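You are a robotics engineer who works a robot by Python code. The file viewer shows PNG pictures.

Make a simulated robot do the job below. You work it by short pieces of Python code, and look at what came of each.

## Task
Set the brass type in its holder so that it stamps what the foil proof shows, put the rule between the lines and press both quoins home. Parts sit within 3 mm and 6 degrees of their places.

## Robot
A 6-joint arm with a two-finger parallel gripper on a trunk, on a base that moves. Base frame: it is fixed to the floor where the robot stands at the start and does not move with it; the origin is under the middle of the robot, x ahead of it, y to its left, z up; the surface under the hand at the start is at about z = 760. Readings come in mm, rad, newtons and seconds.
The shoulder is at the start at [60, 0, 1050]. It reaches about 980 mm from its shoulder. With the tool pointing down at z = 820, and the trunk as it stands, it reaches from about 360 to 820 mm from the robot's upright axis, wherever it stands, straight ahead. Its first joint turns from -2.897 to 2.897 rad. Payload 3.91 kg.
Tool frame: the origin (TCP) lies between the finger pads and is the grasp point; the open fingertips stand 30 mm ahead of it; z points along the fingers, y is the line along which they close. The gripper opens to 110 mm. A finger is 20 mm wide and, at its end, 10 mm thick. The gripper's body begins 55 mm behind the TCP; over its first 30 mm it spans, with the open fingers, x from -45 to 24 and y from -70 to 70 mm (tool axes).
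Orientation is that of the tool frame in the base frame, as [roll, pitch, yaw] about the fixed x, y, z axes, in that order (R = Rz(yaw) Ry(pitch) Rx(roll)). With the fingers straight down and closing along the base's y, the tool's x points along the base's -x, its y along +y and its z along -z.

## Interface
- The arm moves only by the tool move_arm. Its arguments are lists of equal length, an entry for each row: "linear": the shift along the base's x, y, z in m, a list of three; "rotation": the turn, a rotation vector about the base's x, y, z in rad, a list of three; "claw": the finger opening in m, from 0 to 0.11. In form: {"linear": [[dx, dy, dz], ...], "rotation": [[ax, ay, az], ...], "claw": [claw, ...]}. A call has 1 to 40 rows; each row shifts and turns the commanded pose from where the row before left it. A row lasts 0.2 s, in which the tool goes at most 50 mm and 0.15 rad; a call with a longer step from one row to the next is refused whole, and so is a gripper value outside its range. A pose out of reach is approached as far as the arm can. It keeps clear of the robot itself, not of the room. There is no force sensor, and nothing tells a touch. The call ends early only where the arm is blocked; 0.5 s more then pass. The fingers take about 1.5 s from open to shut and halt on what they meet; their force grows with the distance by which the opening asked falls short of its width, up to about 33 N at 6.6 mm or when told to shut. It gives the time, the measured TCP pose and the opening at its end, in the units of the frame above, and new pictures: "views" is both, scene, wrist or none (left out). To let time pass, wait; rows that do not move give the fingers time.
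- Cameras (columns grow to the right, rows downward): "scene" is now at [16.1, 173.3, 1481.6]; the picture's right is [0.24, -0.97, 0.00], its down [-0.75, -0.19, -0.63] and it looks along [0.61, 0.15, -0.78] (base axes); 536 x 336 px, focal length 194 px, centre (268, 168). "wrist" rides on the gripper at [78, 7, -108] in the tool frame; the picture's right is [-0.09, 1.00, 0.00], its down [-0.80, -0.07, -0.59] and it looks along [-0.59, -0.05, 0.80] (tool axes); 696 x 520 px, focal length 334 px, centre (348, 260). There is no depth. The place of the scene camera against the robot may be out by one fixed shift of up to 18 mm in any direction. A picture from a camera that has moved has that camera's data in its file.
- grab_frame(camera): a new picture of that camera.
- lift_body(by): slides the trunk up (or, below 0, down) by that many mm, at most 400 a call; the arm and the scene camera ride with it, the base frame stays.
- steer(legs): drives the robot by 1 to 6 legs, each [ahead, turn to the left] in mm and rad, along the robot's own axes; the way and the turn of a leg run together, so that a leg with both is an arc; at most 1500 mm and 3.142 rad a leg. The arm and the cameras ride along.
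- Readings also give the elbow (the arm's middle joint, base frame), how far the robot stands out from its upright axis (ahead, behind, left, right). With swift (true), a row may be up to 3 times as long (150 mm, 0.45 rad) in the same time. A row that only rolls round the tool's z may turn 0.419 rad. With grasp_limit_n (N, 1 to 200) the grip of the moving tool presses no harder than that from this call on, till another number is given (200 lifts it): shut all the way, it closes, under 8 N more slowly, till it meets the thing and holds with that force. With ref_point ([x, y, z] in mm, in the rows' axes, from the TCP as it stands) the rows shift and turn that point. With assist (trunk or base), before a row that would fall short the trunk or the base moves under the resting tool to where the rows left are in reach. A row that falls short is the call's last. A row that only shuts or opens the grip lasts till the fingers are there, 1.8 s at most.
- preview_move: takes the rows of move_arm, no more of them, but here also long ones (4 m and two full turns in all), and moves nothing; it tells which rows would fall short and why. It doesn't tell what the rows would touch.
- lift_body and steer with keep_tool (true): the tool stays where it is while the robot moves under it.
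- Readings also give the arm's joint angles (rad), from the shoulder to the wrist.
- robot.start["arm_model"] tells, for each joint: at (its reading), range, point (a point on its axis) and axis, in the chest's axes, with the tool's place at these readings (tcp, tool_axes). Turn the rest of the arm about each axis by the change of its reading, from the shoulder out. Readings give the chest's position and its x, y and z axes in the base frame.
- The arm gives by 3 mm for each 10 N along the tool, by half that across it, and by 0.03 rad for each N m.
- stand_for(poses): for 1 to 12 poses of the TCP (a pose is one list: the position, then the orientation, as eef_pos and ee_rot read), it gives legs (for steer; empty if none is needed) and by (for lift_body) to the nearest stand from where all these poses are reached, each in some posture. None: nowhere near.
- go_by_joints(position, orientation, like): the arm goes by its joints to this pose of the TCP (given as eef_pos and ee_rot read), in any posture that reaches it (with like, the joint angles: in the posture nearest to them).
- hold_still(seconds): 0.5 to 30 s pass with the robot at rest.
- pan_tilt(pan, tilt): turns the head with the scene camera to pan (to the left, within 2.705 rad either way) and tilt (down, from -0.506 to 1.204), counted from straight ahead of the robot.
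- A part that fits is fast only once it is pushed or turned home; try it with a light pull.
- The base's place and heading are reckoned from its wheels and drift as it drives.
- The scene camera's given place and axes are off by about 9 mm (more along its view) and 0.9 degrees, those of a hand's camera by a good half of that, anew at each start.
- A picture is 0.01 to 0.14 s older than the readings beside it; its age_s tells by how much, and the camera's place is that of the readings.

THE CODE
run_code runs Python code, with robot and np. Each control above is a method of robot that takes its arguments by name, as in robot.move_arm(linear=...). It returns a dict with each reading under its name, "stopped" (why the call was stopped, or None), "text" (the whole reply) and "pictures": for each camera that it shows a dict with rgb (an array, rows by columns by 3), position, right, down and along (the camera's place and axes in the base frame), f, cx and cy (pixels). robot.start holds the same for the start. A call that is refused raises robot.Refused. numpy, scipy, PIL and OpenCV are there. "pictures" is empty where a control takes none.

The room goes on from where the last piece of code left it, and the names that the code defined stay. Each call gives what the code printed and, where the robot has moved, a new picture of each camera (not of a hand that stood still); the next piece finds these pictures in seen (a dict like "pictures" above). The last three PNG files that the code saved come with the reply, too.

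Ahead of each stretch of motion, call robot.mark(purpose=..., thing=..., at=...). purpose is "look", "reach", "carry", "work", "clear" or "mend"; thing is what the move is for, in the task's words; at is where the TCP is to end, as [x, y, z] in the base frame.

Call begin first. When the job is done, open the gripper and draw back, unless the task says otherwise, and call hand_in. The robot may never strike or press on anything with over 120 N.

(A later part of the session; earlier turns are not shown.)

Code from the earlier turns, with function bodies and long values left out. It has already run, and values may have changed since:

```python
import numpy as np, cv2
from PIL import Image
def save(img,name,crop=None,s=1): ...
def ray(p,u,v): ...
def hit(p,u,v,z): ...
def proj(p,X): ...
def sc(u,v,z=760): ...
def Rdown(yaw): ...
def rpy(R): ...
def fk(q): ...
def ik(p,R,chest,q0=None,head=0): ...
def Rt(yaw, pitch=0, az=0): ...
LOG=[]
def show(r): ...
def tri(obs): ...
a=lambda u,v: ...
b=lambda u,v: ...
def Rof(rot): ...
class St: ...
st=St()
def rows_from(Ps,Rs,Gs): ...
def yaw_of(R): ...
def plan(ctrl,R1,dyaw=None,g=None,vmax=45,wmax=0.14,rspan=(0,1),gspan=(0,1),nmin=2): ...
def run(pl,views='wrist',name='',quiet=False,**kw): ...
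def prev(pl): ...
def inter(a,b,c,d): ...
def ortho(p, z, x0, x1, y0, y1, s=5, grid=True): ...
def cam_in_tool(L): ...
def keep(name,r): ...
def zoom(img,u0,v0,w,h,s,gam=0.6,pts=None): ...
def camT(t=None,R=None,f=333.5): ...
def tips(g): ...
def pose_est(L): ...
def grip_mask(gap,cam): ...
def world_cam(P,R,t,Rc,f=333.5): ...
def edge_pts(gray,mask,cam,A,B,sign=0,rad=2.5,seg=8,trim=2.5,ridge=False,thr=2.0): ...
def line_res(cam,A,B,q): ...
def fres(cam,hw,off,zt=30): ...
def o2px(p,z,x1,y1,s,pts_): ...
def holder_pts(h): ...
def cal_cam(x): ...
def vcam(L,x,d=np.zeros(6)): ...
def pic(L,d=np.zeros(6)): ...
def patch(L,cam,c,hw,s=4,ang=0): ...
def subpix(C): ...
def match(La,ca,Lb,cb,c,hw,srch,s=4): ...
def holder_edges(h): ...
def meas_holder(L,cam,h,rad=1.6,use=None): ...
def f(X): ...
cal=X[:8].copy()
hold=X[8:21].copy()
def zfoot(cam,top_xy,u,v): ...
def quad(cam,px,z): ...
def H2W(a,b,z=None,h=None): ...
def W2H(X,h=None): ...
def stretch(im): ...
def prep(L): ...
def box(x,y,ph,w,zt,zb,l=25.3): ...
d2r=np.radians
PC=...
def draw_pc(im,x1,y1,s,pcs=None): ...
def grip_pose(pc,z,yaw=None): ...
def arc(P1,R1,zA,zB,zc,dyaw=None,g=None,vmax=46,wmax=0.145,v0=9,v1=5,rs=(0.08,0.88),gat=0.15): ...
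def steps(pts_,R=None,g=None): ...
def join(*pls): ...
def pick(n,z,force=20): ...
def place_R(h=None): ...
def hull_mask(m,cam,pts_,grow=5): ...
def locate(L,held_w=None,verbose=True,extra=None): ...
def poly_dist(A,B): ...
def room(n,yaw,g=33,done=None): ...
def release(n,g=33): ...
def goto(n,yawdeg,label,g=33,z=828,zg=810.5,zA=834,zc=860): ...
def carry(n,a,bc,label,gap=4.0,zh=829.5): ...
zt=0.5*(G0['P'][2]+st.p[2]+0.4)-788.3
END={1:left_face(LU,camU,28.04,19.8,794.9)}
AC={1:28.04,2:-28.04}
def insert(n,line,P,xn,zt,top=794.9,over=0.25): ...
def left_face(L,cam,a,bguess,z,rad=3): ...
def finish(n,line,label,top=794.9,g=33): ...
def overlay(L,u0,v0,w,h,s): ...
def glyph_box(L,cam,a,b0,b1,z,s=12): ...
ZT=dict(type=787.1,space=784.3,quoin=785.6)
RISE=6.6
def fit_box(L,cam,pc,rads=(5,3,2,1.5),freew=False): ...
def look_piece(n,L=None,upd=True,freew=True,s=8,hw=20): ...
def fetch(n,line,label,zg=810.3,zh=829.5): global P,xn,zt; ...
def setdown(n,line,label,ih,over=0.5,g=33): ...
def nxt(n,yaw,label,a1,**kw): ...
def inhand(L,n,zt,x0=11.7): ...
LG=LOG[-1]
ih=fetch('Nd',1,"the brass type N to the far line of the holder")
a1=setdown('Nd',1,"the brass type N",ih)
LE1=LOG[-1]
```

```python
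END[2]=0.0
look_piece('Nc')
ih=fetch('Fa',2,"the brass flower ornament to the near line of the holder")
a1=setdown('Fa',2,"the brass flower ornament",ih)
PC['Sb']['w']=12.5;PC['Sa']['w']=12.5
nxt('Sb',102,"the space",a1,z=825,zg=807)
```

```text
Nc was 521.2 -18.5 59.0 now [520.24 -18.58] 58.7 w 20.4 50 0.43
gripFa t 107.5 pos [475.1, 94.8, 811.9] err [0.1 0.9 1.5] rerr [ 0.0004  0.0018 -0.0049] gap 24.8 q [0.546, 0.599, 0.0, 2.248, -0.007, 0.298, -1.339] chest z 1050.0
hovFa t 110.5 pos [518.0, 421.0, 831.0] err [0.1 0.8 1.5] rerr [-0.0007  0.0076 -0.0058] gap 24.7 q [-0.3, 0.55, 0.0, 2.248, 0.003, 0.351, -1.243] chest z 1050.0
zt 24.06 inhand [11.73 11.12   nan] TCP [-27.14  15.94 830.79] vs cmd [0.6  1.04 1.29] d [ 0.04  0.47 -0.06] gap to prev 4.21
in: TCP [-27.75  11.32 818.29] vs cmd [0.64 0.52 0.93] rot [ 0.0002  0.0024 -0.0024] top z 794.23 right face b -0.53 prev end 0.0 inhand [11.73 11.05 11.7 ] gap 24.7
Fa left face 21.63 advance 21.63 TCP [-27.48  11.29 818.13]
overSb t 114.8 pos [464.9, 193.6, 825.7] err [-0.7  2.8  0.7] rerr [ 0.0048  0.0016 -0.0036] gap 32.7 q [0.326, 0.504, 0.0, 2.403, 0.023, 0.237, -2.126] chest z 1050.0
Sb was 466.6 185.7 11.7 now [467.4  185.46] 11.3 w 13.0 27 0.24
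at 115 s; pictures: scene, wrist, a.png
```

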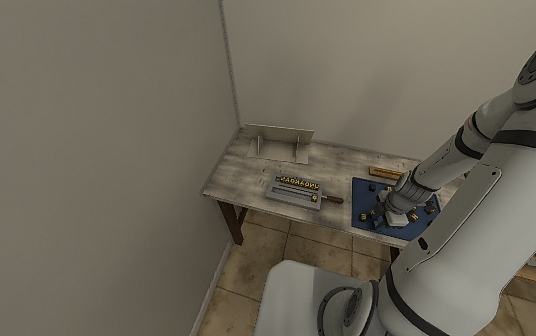

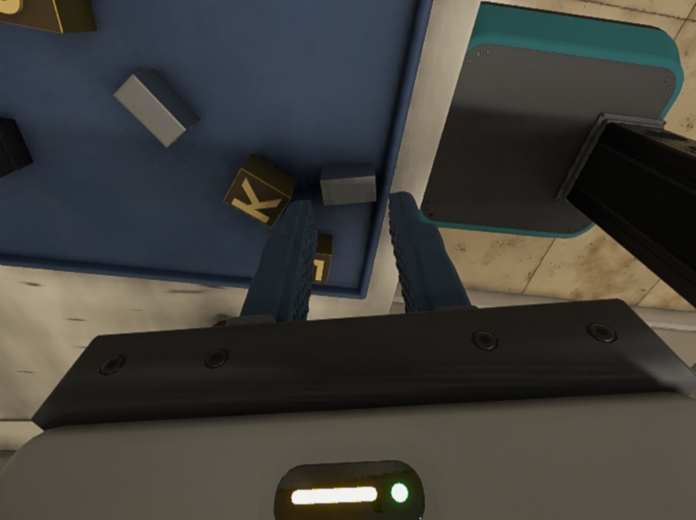

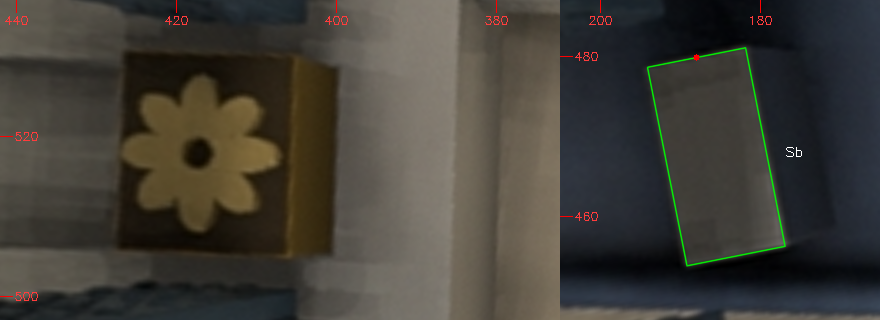

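```python
LS=LOG[-1]
look_piece('K');look_piece('Sa')
for g in (33,31,30,29): print(g,room('Sb',d2r(101.3),g),room('K',d2r(-119),g),room('Sa',d2r(41),g))
c=pic(LS);im=draw_pc(ortho(c,786,440,540,150,250,7),540,250,7,['K','Sb','E'])
p,R=grip_pose(PC['Sb'],800,d2r(101.3))
for sy in(-1,1):
    F=np.array([(p+R@[x,sy*y,0])[:2] for x,y in((10,15),(10,25),(-10,25),(-10,15))])
    cv2.polylines(im,[np.int32(np.stack([(250-F[:,1])*7,(540-F[:,0])*7],1))],True,(255,255,0),1)
Image.fromarray(im).save('a.png')
```

```text
K was 509.3 193.4 150.6 now [510.46 192.54] 151.1 w 21.0 22 0.15
Sa was 550.7 160.0 -48.9 now [551.61 159.55] -49.0 w 13.0 37 0.15
33 [(np.float64(0.1), 'K'), (np.float64(14.8), 'E')] [(np.float64(2.7), 'Sb'), (np.float64(7.5), 'E')] [(np.float64(4.1), 'P'), (np.float64(11.9), 'K')]
31 [(np.float64(1.1), 'K'), (np.float64(15.1), 'E')] [(np.float64(3.3), 'Sb'), (np.float64(8.0), 'E')] [(np.float64(5.1), 'P'), (np.float64(12.8), 'K')]
30 [(np.float64(1.6), 'K'), (np.float64(15.2), 'E')] [(np.float64(3.6), 'Sb'), (np.float64(8.2), 'E')] [(np.float64(5.6), 'P'), (np.float64(13.3), 'K')]
29 [(np.float64(2.1), 'K'), (np.float64(15.3), 'E')] [(np.float64(4.0), 'Sb'), (np.float64(8.4), 'E')] [(np.float64(6.1), 'P'), (np.float64(13.7), 'K')]
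at 115 s; pictures: a.png
```

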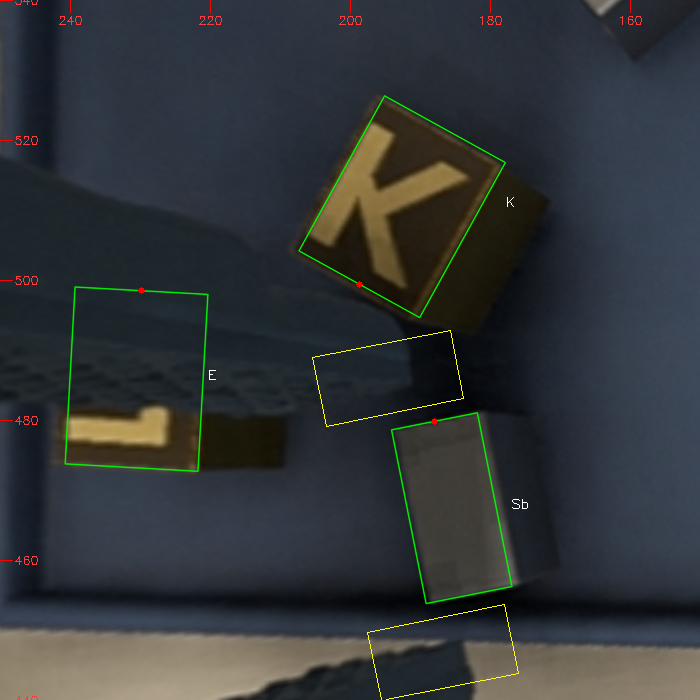

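```python
def pick(n,z,force=20,g=None):
    pc=PC[n];L=prep(LOG[-1]);e=np.clip(L['P']-st.p,-2,2)*[0.85,0.85,0.5]
    y=np.pi/2+pc['ph'];y+=np.pi*np.round((yaw_of(st.R)-y)/np.pi)
    p,R=grip_pose(pc,z,y);p=p-e
    m=st.p+(p-st.p)*[1,1,0.45];m2=st.p+(p-st.p)*[1,1,0.85]
    if pc.get('g'):
        m0=st.p+(p-st.p)*[1,1,0.12];m1=st.p+(p-st.p)*[1,1,0.25]
        pl=steps([m0,m1,m,m2,p,p],R,g=pc['g'])
    else: pl=steps([m,m2,p,p],R)
    return run(join(pl,steps([p],R,g=0)),name='grip'+n,grasp_limit_n=force)
PC['Sb']['g']=29;PC['K']['w']=20.5
ih=fetch('Sb',2,"the space to the near line of the holder",zg=807.0,zh=826.5)
Image.fromarray(np.hstack([zoom(LOG[-2]['p']['rgb'],250,150,140,100,5),zoom(LOG[-1]['p']['rgb'],290,150,140,100,5)])).save('a.png')
```

```text
gripSb t 116.8 pos [467.7, 190.3, 807.9] err [1.3 0.9 1.2] rerr [ 0.0011 -0.0004 -0.0057] gap 24.6 q [0.326, 0.559, 0.0, 2.395, 0.0, 0.188, -2.096] chest z 1050.0
hovSb t 119.4 pos [518.3, 443.6, 826.1] err [-0.3  1.8 -0.4] rerr [-0.0028  0.0057  0.0002] gap 24.6 q [-0.354, 0.567, 0.0, 2.224, -0.003, 0.356, -1.189] chest z 1050.0
zt 22.75 inhand [11.55 11.86 12.54] TCP [-27.3   38.6  827.06] vs cmd [0.44 2.08 0.56] d [ 0.1  -0.31  0.75] gap to prev 5.42
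at 119 s; pictures: scene, wrist, a.png
```

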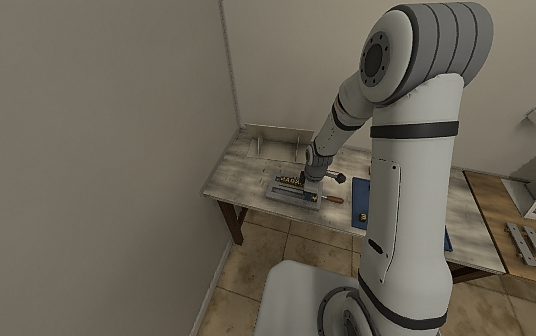

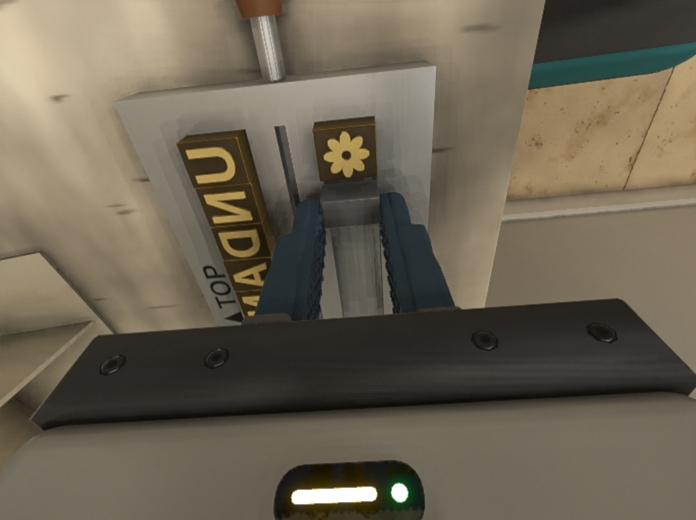

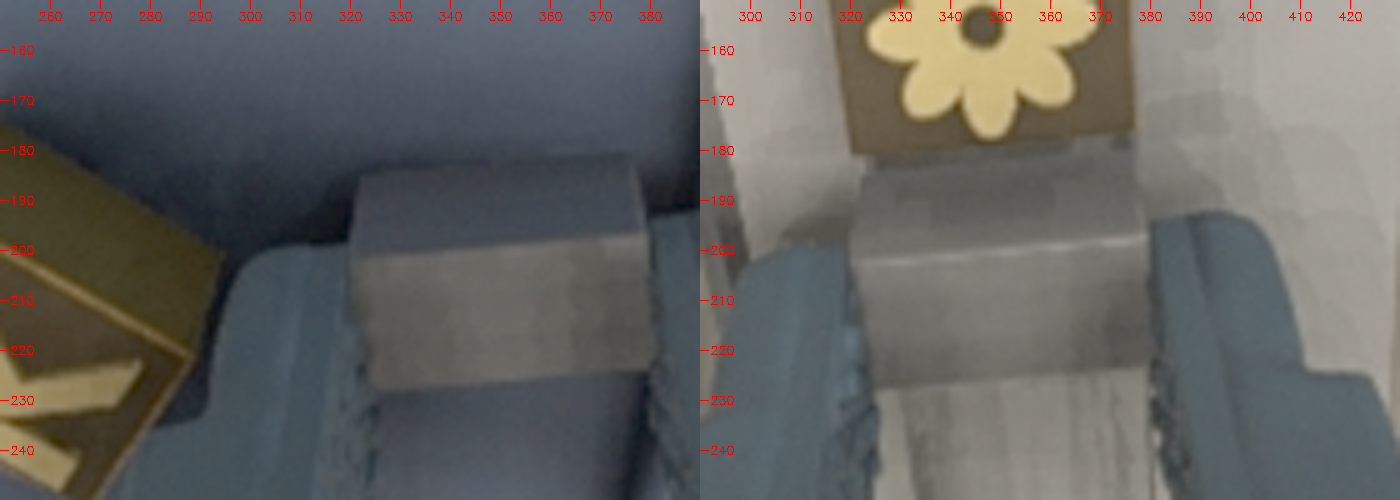

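```python
print(inhand(LOG[-2],'Sb',zt))
PC['Sb']['w']=PC['Sa']['w']=12.8
ih=np.array([11.85,11.95,12.5])
a1=setdown('Sb',2,"the space",ih)
nxt('Nc',-31,"the brass type N",a1)
```

```text
[11.44529266 11.90627162 12.59689318]
in: TCP [-27.46  33.81 814.72] vs cmd [0.85 1.33 1.47] rot [-0.004   0.0055 -0.0014] top z 791.97 right face b 21.91 prev end 21.63 inhand [10.78 11.88 12.79] gap 24.6
Traceback (most recent call last):
  File "code48", line 5, in <module>
    a1=setdown('Sb',2,"the space",ih)
  File "code37", line 7, in setdown
    assert ok,'not seated'
           ^^
AssertionError: not seated
at 121 s; pictures: scene, wrist
```

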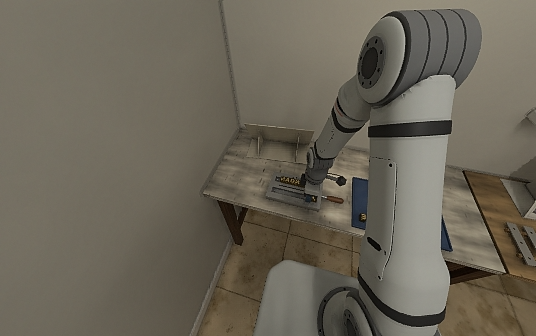

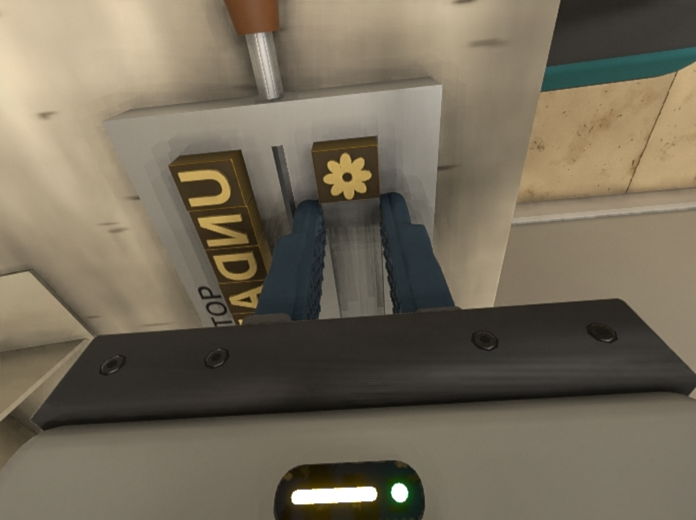

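```python
Image.fromarray(np.hstack([zoom(LOG[-2]['p']['rgb'],305,165,95,80,7),zoom(LOG[-1]['p']['rgb'],305,165,95,80,7)])).save('a.png')
print(inhand(LOG[-2],'Sb',zt),inhand(LOG[-1],'Sb',zt))
```

```text
[11.85281728 11.86045086 12.55116073] [10.78140511 11.88285806 12.79093818]
at 121 s; pictures: a.png
```

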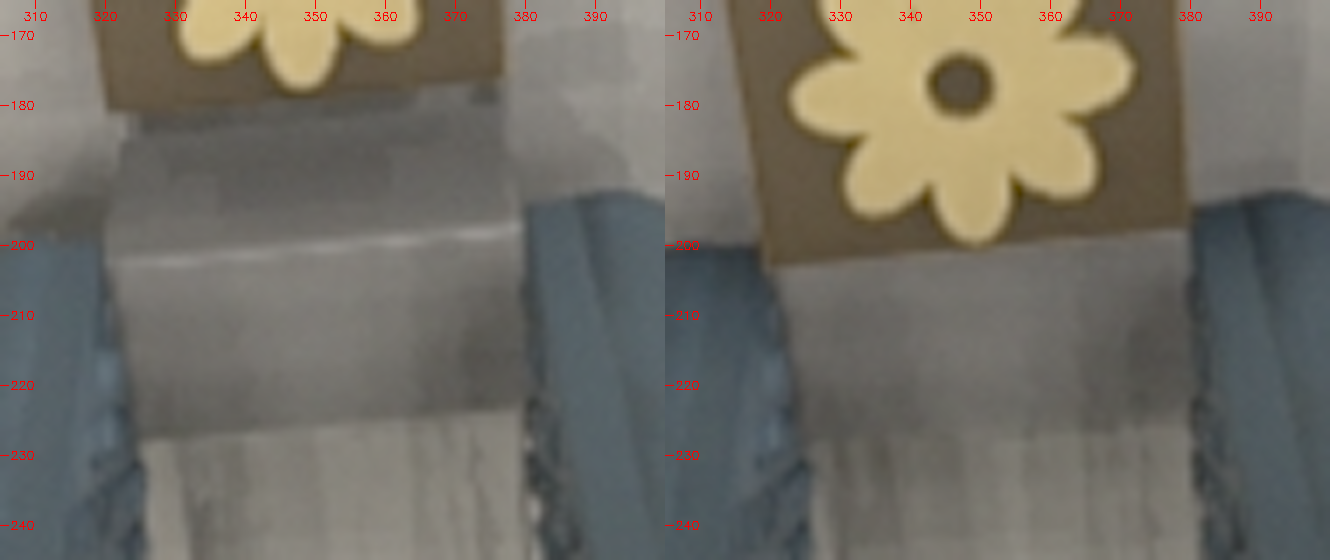

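```python
def zs(img,u0,v0,w,h,s):
    g=cv2.cvtColor(img,cv2.COLOR_RGB2GRAY)[v0:v0+h,u0:u0+w].astype(np.float32)
    lo,hi=np.percentile(g,[5,95]);g=np.clip((g-lo)/(hi-lo),0,1)*255
    return zoom(np.pad(np.dstack([g]*3).astype(np.uint8),((v0,0),(u0,0),(0,0))),u0,v0,w,h,s,gam=1)
f2=robot.grab_frame(camera='wrist')['pictures']['wrist']['rgb']
av=((f2.astype(np.float32)+LOG[-1]['p']['rgb'])/2).astype(np.uint8)
Image.fromarray(np.hstack([zs(LOG[-2]['p']['rgb'],318,205,68,35,10),zs(av,318,205,68,35,10)])).save('a.png')
```

```text
at 121 s; pictures: a.png
```

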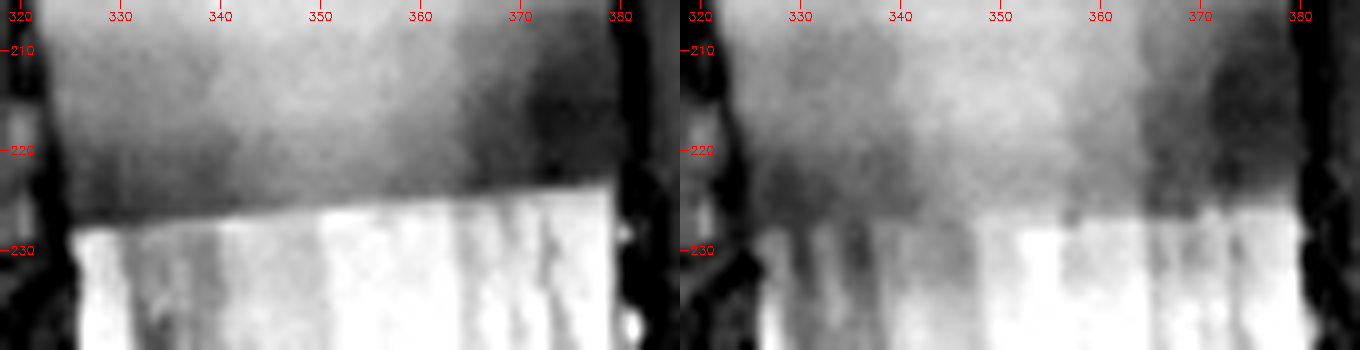

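```python
a1=finish('Sb',2,"the space",top=790.9)
Image.fromarray(np.hstack([zoom(LOG[-1]['p']['rgb'],305,165,95,80,7),zs(LOG[-1]['p']['rgb'],305,165,95,80,7)])).save('a.png')
```

```text
Sb left face nan advance nan TCP [-27.34  33.88 814.5 ]
!! odd
at 122 s; pictures: scene, wrist, a.png
```

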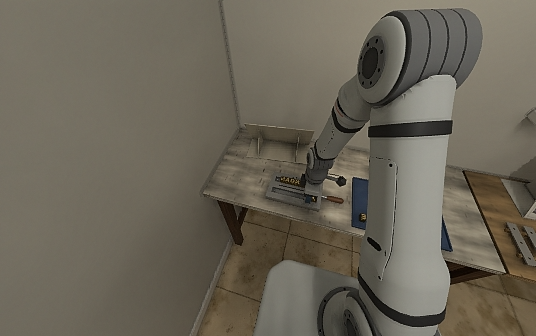

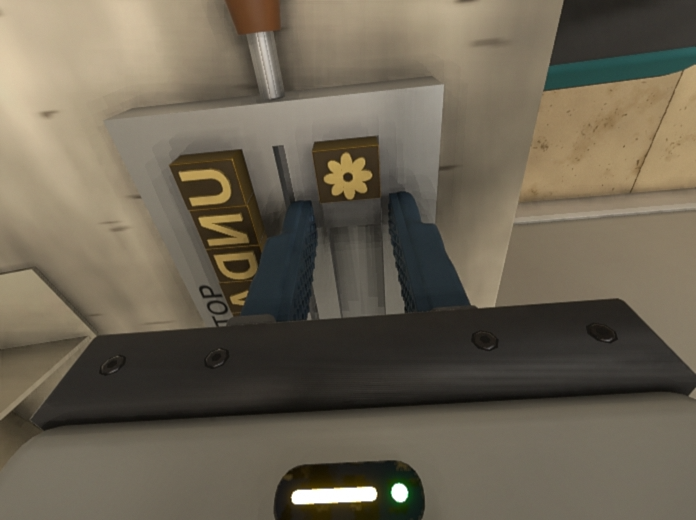

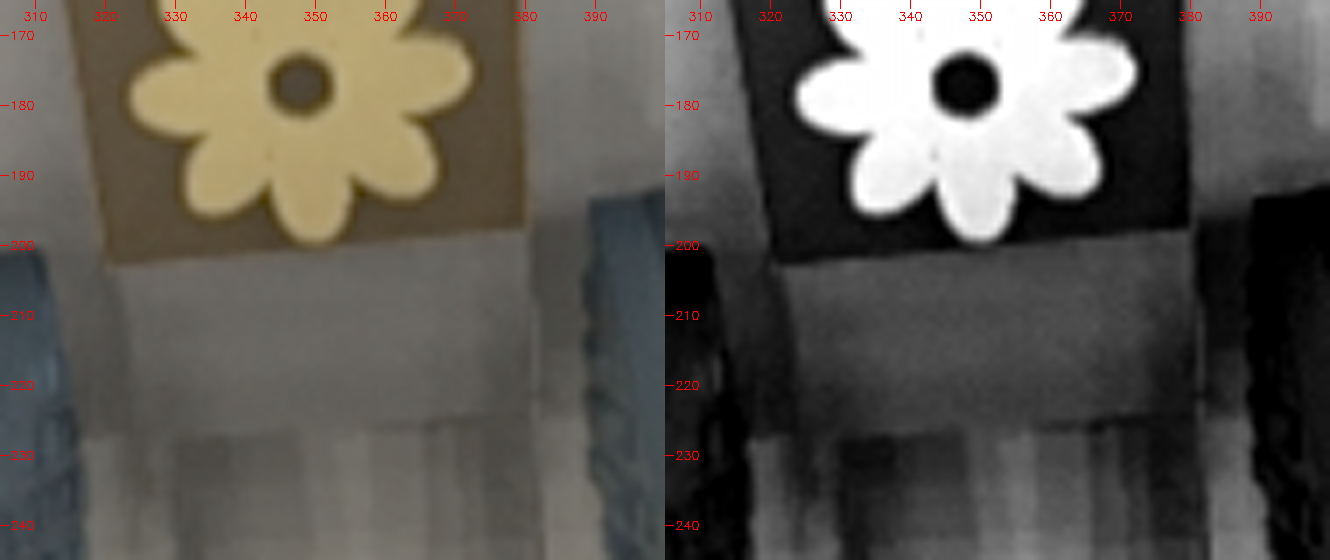

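```python
L=LOG[-1];cam=vcam(L,cal,L['d']);print([W2H(hit(cam,u,v,790.9)).round(2) for u,v in((325.5,227.2),(381,223.8))],END)
nxt('Nc',-31,"the brass type N",a1)
```

```text
[array([-15.39,  34.82, 790.9 ]), array([-40.08,  35.5 , 790.9 ])] {1: np.float64(162.00167502412233), 2: np.float64(34.42756033669035)}
overNc t 125.7 pos [521.5, -19.4, 827.8] err [-0.1  0.  -0.2] rerr [0.0033 0.0004 0.0008] gap 32.3 q [0.693, 0.695, 0.0, 1.916, 0.007, 0.532, -0.161] chest z 1050.0
Nc was 520.2 -18.6 58.7 now [520.3  -18.64] 59.1 w 20.4 30 0.52
at 126 s; pictures: scene, wrist, a.png
```

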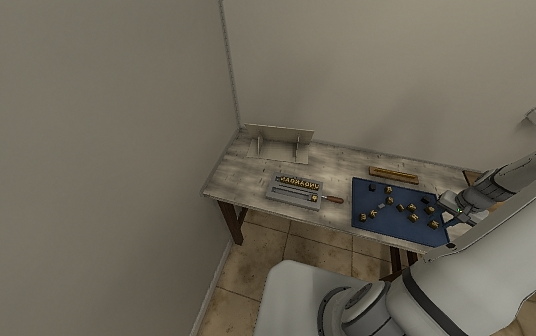

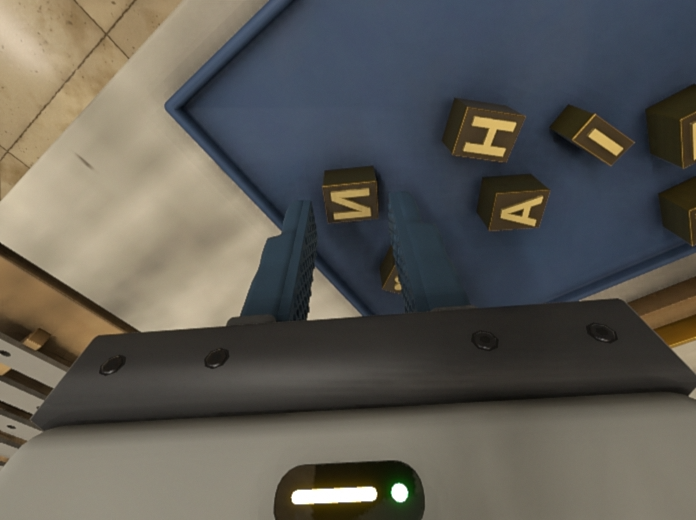

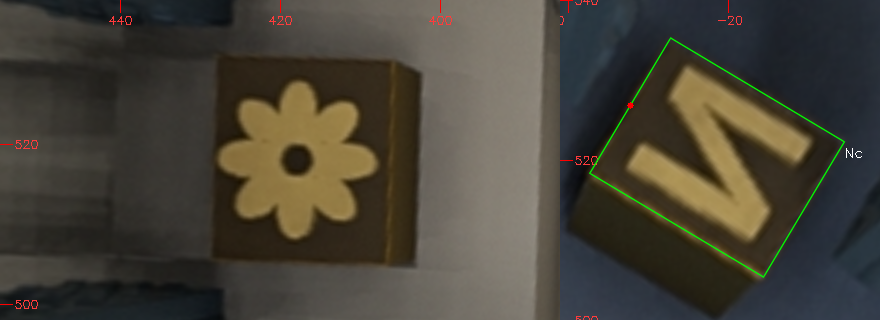

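```python
PC['I']['w']=12
for n in ('H','Ac','I'): look_piece(n)
END[2]=34.5
ih=fetch('Nc',2,"the brass type N to the near line of the holder")
a1=setdown('Nc',2,"the brass type N",ih)
print(room('I',d2r(116),31),room('I',d2r(-64),31))
nxt('I',116,"the brass type I",a1,g=31)
```

```text
H was 531.4 46.9 45.2 now [530.23  46.82] 45.3 w 20.3 41 0.55
Ac was 574.5 45.1 -122.5 now [573.2   44.74] -122.1 w 21.3 37 0.54
I was 563.2 86.1 25.7 now [562.29  86.48] 26.5 w 12.3 30 0.41
gripNc t 127.4 pos [522.1, -19.1, 811.2] err [-0.   0.5  0.8] rerr [ 0.0022 -0.0013 -0.0042] gap 25.0 q [0.691, 0.728, 0.0, 1.915, 0.007, 0.501, -0.161] chest z 1050.0
hovNc t 131.8 pos [519.6, 457.4, 829.4] err [ 0.6  2.7 -0.1] rerr [ 0.0013  0.0086 -0.0048] gap 24.9 q [-0.379, 0.567, 0.0, 2.208, 0.016, 0.372, -1.178] chest z 1050.0
zt 24.0 inhand [11.51 10.89 11.62] TCP [-26.67  51.43 829.85] vs cmd [1.07 2.03 0.35] d [ 0.41 -0.17  0.54] gap to prev 5.42
in: TCP [-27.83  46.16 818.39] vs cmd [0.8  1.08 1.09] rot [ 0.0035  0.001  -0.0051] top z 794.39 right face b 34.53 prev end 34.5 inhand [11.54 11.95 10.06] gap 24.9
Nc left face 55.0 advance 20.5 TCP [-27.61  46.46 818.06]
[(np.float64(6.5), 'P'), (np.float64(11.6), 'H')] [(np.float64(8.0), 'H'), (np.float64(16.1), 'Ac')]
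overI t 136.6 pos [560.1, 92.0, 829.2] err [0.3 0.6 1.2] rerr [-0.0003  0.005   0.0039] gap 30.8 q [0.457, 0.651, 0.0, 2.014, -0.005, 0.478, -2.494] chest z 1050.0
I was 562.3 86.5 26.5 now [564.52  86.32] 25.8 w 12.6 30 0.44
at 137 s; pictures: scene, wrist, a.png
```

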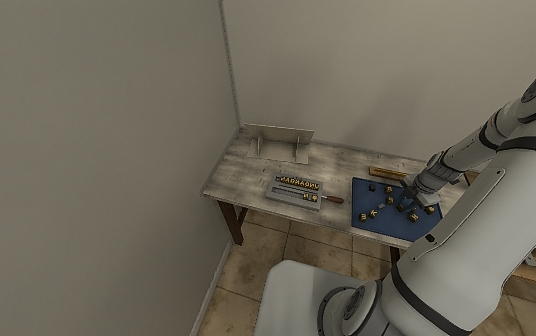

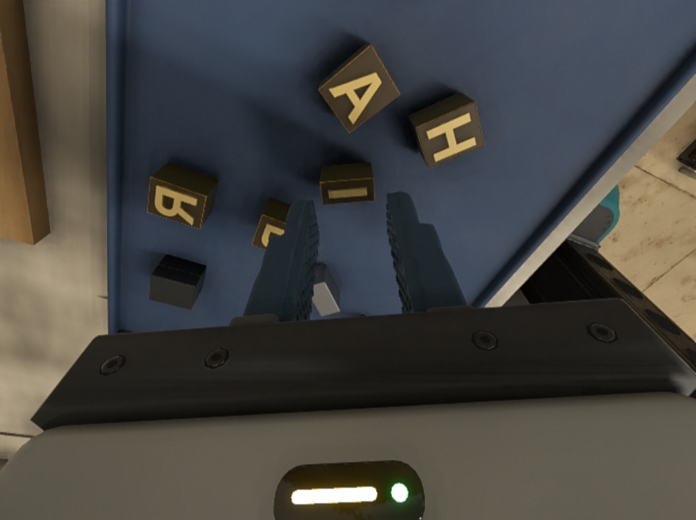

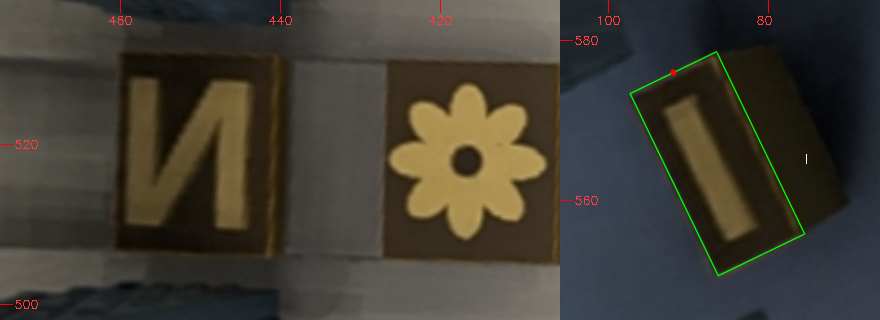

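```python
LI=LOG[-1]
print(fit_box(LOG[11],pic(prep(LOG[11])),PC['P']),fit_box(LOG[6],pic(prep(LOG[6])),PC['P']))
o=fit_box(LOG[6],pic(LOG[6]),PC['P']);PC['P'].update(x=o[0][0],y=o[0][1],ph=o[0][2])
rm=room('I',d2r(116),31);print(rm);assert rm[0][0]>2.5
END[2]=54.7
ih=fetch('I',2,"the brass type I to the near line of the holder")
a1=setdown('I',2,"the brass type I",ih)
print(room('K',d2r(-119),33))
nxt('K',-119,"the brass type K",a1)
```

```text
(array([587.60214962, 125.3599956 ,  -0.04662953,  19.12980645]), 29, 0.6884131123721288) (array([587.5782962 , 127.95089701,  -0.08527309,  19.00000002]), 17, 0.5242296371672964)
[(np.float64(7.0), 'P'), (np.float64(13.0), 'H')]
gripI t 138.2 pos [562.1, 92.2, 810.5] err [0.4 1.6 0.5] rerr [-0.0002  0.0028 -0.0036] gap 24.6 q [0.456, 0.693, 0.0, 2.005, -0.007, 0.447, -2.475] chest z 1050.0
hovI t 141.4 pos [519.9, 476.4, 830.7] err [0.3 1.5 1.2] rerr [ 0.0013  0.0096 -0.0028] gap 24.6 q [-0.422, 0.576, 0.0, 2.183, 0.01, 0.389, -1.129] chest z 1050.0
zt 23.19 inhand [12.13 11.28   nan] TCP [-26.95  71.13 830.51] vs cmd [0.79 1.53 1.01] d [-0.15 -0.12  0.09] gap to prev 4.3
in: TCP [-27.86  67.11 817.35] vs cmd [0.62 1.33 0.86] rot [ 0.002   0.0001 -0.0043] top z 794.16 right face b 54.98 prev end 54.7 inhand [12.16 11.24 11.58] gap 24.6
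I left face 67.23 advance 12.53 TCP [-27.57  67.11 817.22]
[(np.float64(7.2), 'E'), (np.float64(10.4), 'Sa')]
overK t 149.6 pos [510.0, 193.1, 828.9] err [0.1 1.7 0.9] rerr [ 0.0017 -0.0051 -0.006 ] gap 32.5 q [0.286, 0.541, 0.0, 2.281, 0.01, 0.316, 1.778] chest z 1050.0
K was 510.5 192.5 151.1 now [508.98 194.59] 150.3 w 20.1 32 0.41
at 150 s; pictures: scene, wrist, a.png
```

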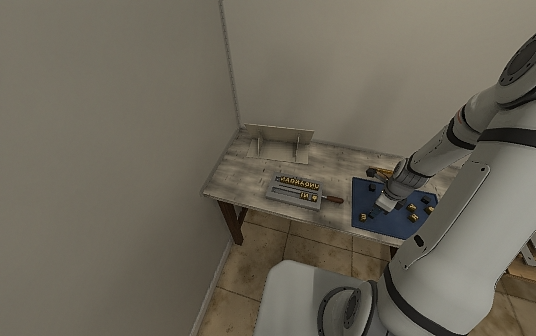

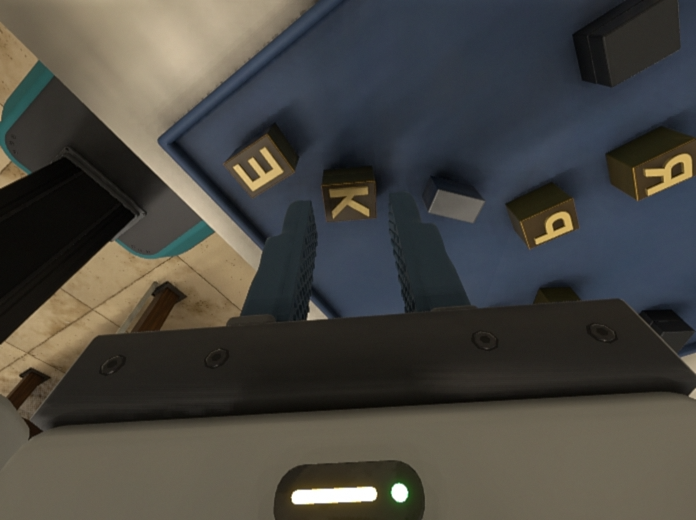

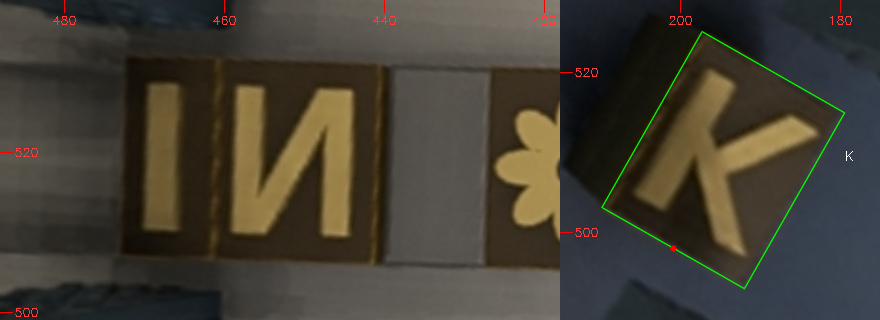

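```python
LK=LOG[-1]
PC['K']['w']=19.8
END[2]=67.0
ih=fetch('K',2,"the brass type K to the near line of the holder")
a1=setdown('K',2,"the brass type K",ih)
nxt('Ac',-32,"the brass type A",a1)
Image.fromarray(zoom(LK['p']['rgb'],560,0,136,100,7,gam=0.45)).save('b.png')
```

```text
gripK t 151.3 pos [509.3, 193.3, 811.1] err [0.1 1.6 1.2] rerr [ 0.0008 -0.0046  0.0009] gap 24.7 q [0.286, 0.59, 0.0, 2.276, 0.009, 0.274, 1.789] chest z 1049.9
hovK t 157.7 pos [520.3, 488.9, 830.4] err [0.4 1.7 0.9] rerr [-0.0038  0.0057 -0.0078] gap 24.7 q [-0.452, 0.583, 0.0, 2.166, -0.003, 0.396, -1.084] chest z 1050.0
zt 23.73 inhand [10.59 10.01 10.58] TCP [-26.95  83.28 830.33] vs cmd [0.79 1.38 0.83] d [ 0.38 -0.01  0.37] gap to prev 5.69
in: TCP [-27.46  78.88 817.98] vs cmd [1.02 2.21 0.95] rot [-0.0042  0.0056 -0.0001] top z 794.25 right face b 68.16 prev end 67.0 inhand [10.62   nan 10.26] gap 24.7
K left face 87.58 advance 20.58 TCP [-27.37  78.63 818.74]
overAc t 164.2 pos [574.9, 45.9, 829.3] err [0.7 1.8 1.3] rerr [ 0.0005 -0.0003 -0.0037] gap 32.6 q [0.527, 0.702, 0.0, 1.897, 0.0, 0.545, 0.03] chest z 1050.0
Ac was 573.2 44.7 -122.1 now [573.84  45.06] -123.0 w 21.6 29 0.41
at 164 s; pictures: scene, wrist, a.png, b.png
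```

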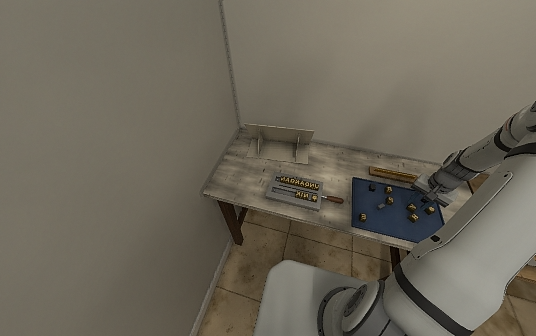

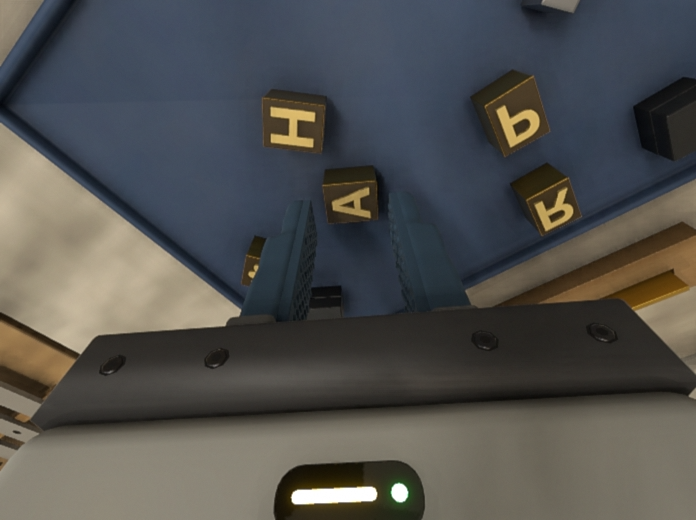

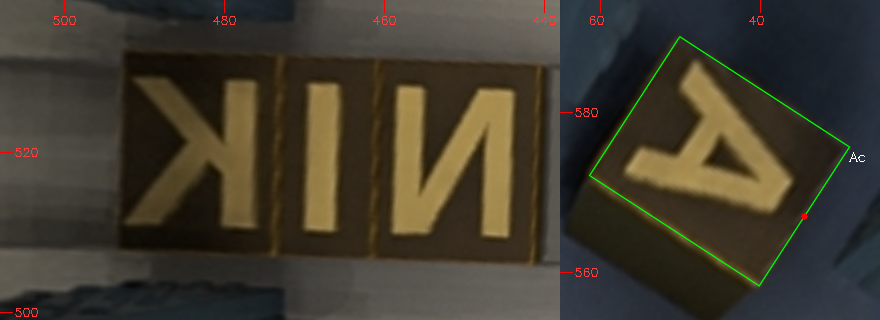

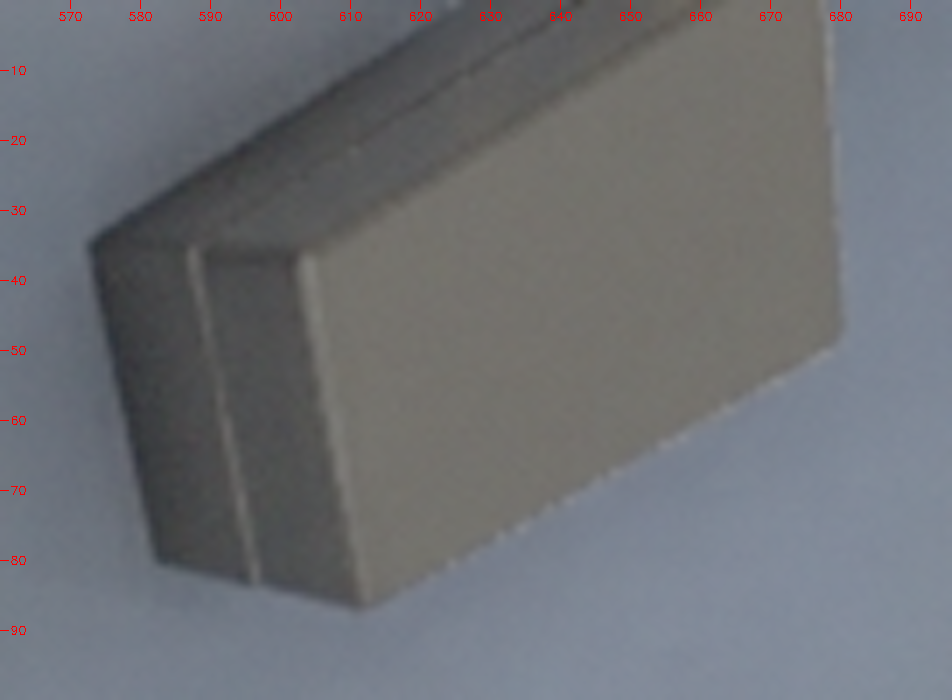

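```python
LAc=LOG[-1]
look_piece('H');PC['H']['w']=19.9;PC['Ac']['w']=20.9
END[2]=87.2
ih=fetch('Ac',2,"the brass type A to the near line of the holder")
a1=setdown('Ac',2,"the brass type A",ih)
nxt('H',-45,"the brass type H",a1)
```

```text
H was 530.2 46.8 45.3 now [530.48  47.32] 45.2 w 20.0 38 0.56
gripAc t 166.0 pos [575.4, 45.9, 809.7] err [0.7 2.3 0.1] rerr [-0.0005  0.0039 -0.0044] gap 25.1 q [0.527, 0.74, 0.0, 1.888, -0.002, 0.515, 0.049] chest z 1050.0
hovAc t 170.4 pos [521.2, 509.4, 829.1] err [ 0.6  2.  -0.4] rerr [-0.0049  0.0018 -0.0078] gap 25.0 q [-0.494, 0.595, 0.0, 2.136, -0.007, 0.415, -1.037] chest z 1050.0
zt 22.93 inhand [12.38 11.42 12.06] TCP [-26.96 103.87 830.82] vs cmd [0.78 1.77 1.32] d [ 0.23 -0.01  1.25] gap to prev 4.29
in: TCP [-27.51 100.83 817.87] vs cmd [0.97 2.36 1.64] rot [-0.0038  0.0036  0.001 ] top z 794.94 right face b 88.51 prev end 87.2 inhand [12.4  11.36 12.24] gap 25.0
Traceback (most recent call last):
  File "code56", line 6, in <module>
    a1=setdown('Ac',2,"the brass type A",ih)
  File "code37", line 7, in setdown
    assert ok,'not seated'
           ^^
AssertionError: not seated
at 172 s; pictures: scene, wrist
```

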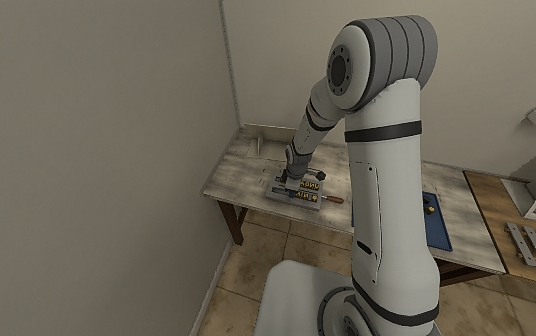

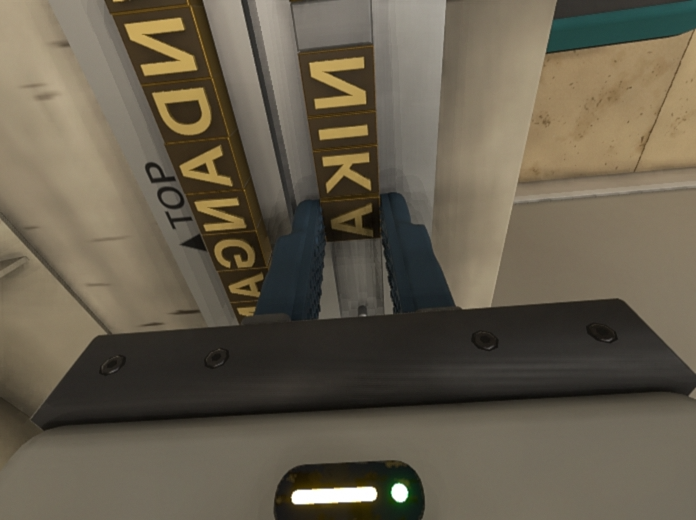

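```python
def hview(L,z,b0,b1,a0=-45,a1=45,s=8,ticks=True):
    cam=vcam(L,cal,L.get('d',np.zeros(6)))
    aa=a1-(np.arange(int((a1-a0)*s))+.5)/s;bb=b1-(np.arange(int((b1-b0)*s))+.5)/s
    A,B=np.meshgrid(aa,bb,indexing='ij');th=hold[2]
    Xw=np.stack([hold[0]+A*np.cos(th)-B*np.sin(th),hold[1]+A*np.sin(th)+B*np.cos(th),np.full_like(A,z)],-1)
    uv=(proj(cam,Xw)-.5).astype(np.float32);im=cv2.remap(L['p']['rgb'],uv[...,0],uv[...,1],cv2.INTER_CUBIC)
    im=((im/255.)**0.7*255).astype(np.uint8)
    if ticks:
        for a_,bs in((41,[0,20,40,60,81,101,122,143,163]),(-42,[0,22,35,55,67,87,108,128,141,163])):
            for b_ in bs:
                u=int((b1-b_)*s);v=int((a1-a_)*s);cv2.line(im,(u,v-20),(u,v+20),(0,255,0),1);cv2.putText(im,str(b_),(u+3,v),0,.4,(0,255,0),1)
    return im
Image.fromarray(hview(LOG[-1],793.7,15,130,s=9)).save('a.png')
print(LOG[-1]['d'],[(e,len(q)) for e,q in LOG[-1]['EH']])
```

```text
[-0.71167731  0.01397107  0.61290016 -0.00030095  0.00042425 -0.00053121] [(0, 14), (2, 16), (8, 16), (10, 14), (12, 3)]
at 172 s; pictures: a.png
```

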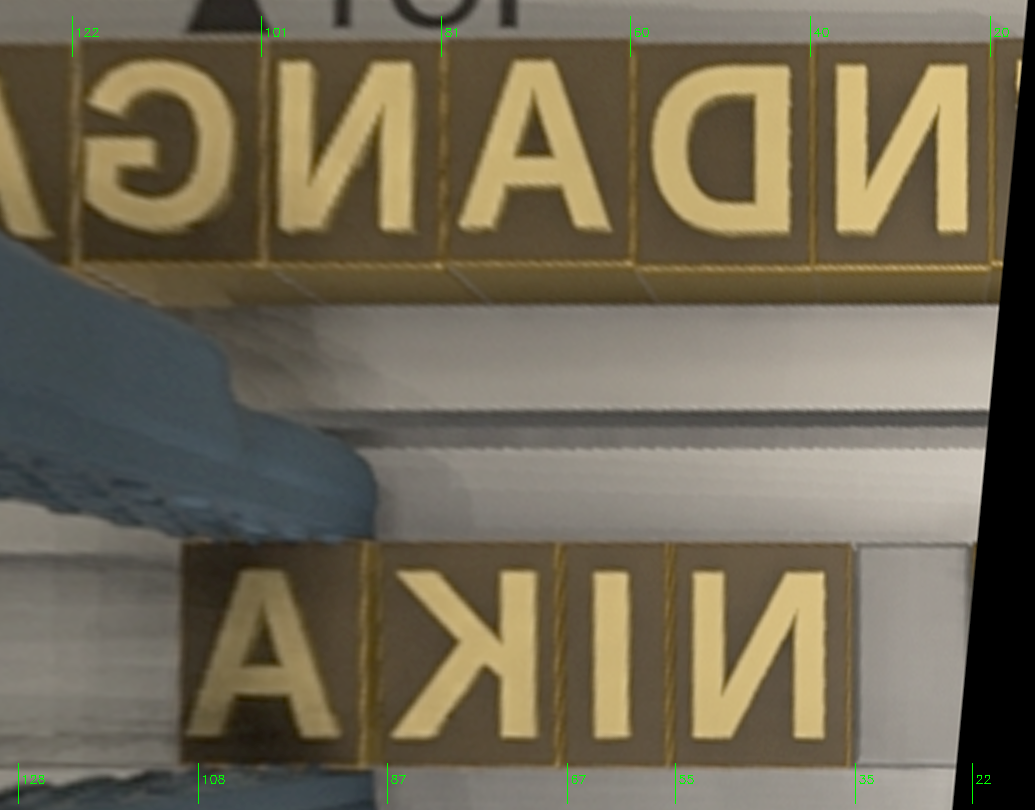

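```python
hp0=W2H(st.p)
r=run(steps([H2W(hp0[0],hp0[1]-1.0,hp0[2]),H2W(hp0[0],hp0[1]-1.9,hp0[2]-0.3)]),name='pushAc',quiet=True)
L=LOG[-1];P,R,cam=locate(L,20.9);print(inhand(L,'Ac',zt))
Image.fromarray(hview(LOG[-1],793.7,15,130,s=7)).save('a.png')
```

```text
d [ 0.49 -0.01  0.35] [-0.     -0.0001 -0.0003] res [(0, 11, 0.0), (2, 16, -0.0), (8, 15, -0.4), (10, 15, -0.3), (12, 3, 0.0)]
TCP in holder [-27.63  98.77 817.85] vs cmd [0.85 2.2  1.92] rot vs place [-0.0039  0.0016  0.0001]
[12.37761549 11.40090654 11.84764369]
at 173 s; pictures: scene, wrist, a.png
```

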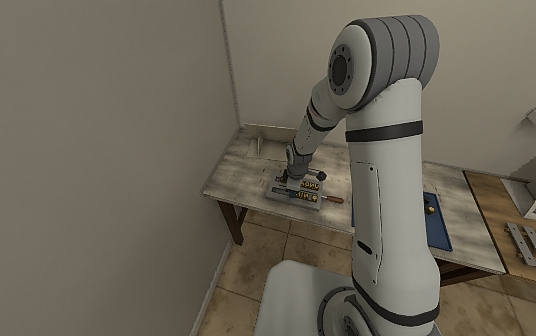

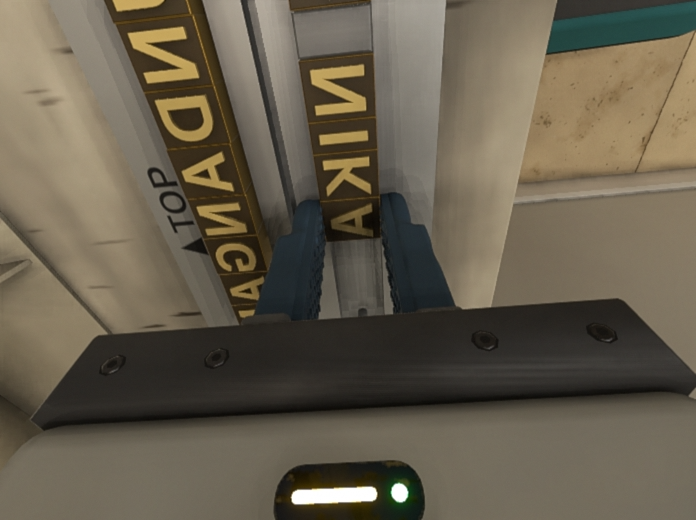

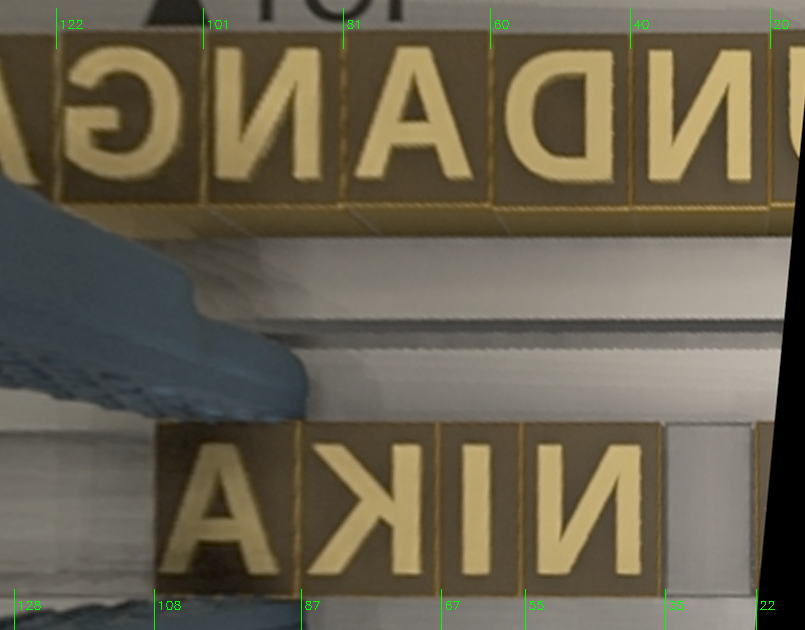

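```python
END[2]=87.0
a1=finish('Ac',2,"the brass type A",top=793.7)
nxt('H',-45,"the brass type H",a1)
def setdown(n,line,label,ih,over=0.5,g=33):
    kind=PC[n]['kind'];top=ZT[kind]+RISE
    xn=np.nanmean([ih[0],ih[1]+(0.85 if kind=='type' else 0)])
    eb=np.clip((W2H(P)-W2H(st.p))[1],0.55,2.2)
    hp,ih2=insert(n,line,P,xn,zt,top=top,over=over+eb-0.55)
    ok=abs(hp[2]-zt-top)<1.6 and abs(hp[1]-xn-END[line])<1.3 and abs(hp[0]-AC[line])<1.3 and (kind=='space' or not abs(ih2[0]-ih[0])>0.8)
    assert ok,'not seated'
    return finish(n,line,label,top=top,g=g)
```

```text
Ac left face 107.81 advance 20.81 TCP [-27.44  98.86 817.54]
overH t 177.7 pos [532.2, 47.7, 828.7] err [0.6 1.5 0.7] rerr [ 0.0075  0.001  -0.0084] gap 32.6 q [0.572, 0.648, 0.0, 2.019, 0.014, 0.478, 0.201] chest z 1050.0
H was 530.5 47.3 45.2 now [530.27  47.07] 44.6 w 20.4 28 0.41
at 178 s; pictures: scene, wrist, a.png
```

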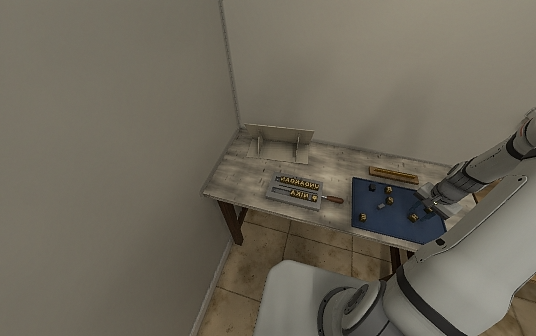

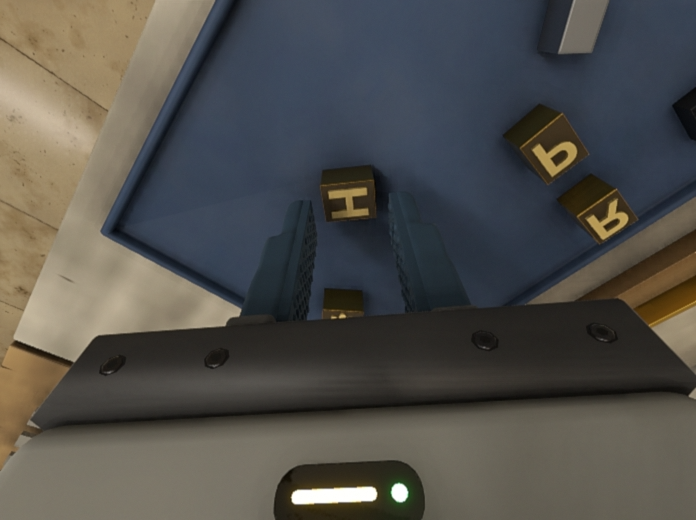

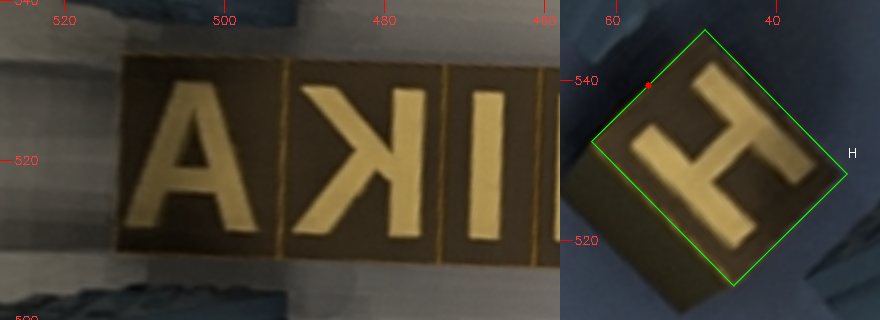

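```python
ih=fetch('H',2,"the brass type H to the near line of the holder")
a1=setdown('H',2,"the brass type H",ih)
PC['Sa']['w']=12.9
print(room('Sa',d2r(41),31))
nxt('Sa',41,"the second space",a1,g=30,z=825,zg=807)
```

```text
gripH t 179.5 pos [532.7, 47.9, 810.2] err [1.6 2.2 0.1] rerr [ 0.0068  0.0016 -0.0075] gap 25.0 q [0.572, 0.688, 0.0, 2.014, 0.012, 0.443, 0.209] chest z 1050.0
hovH t 184.3 pos [521.8, 530.8, 830.6] err [0.6 2.8 1.1] rerr [-0.0069  0.0048 -0.0018] gap 25.0 q [-0.534, 0.609, 0.0, 2.101, -0.005, 0.436, -1.005] chest z 1050.0
zt 23.23 inhand [11.83 10.99 11.67] TCP [-27.01 125.29 830.85] vs cmd [0.73 2.58 1.35] d [-0.59  0.2   0.98] gap to prev 5.65
in: TCP [-27.48 118.26 818.43] vs cmd [0.97 1.32 1.9 ] rot [-0.0061  0.0059 -0.0018] top z 795.2 right face b 106.43 prev end 107.81 inhand [11.86 10.96 11.31] gap 25.0
Traceback (most recent call last):
  File "code60", line 3, in <module>
    a1=setdown('H',2,"the brass type H",ih)
  File "code59", line 11, in setdown
    assert ok,'not seated'
           ^^
AssertionError: not seated
at 186 s; pictures: scene, wrist
```

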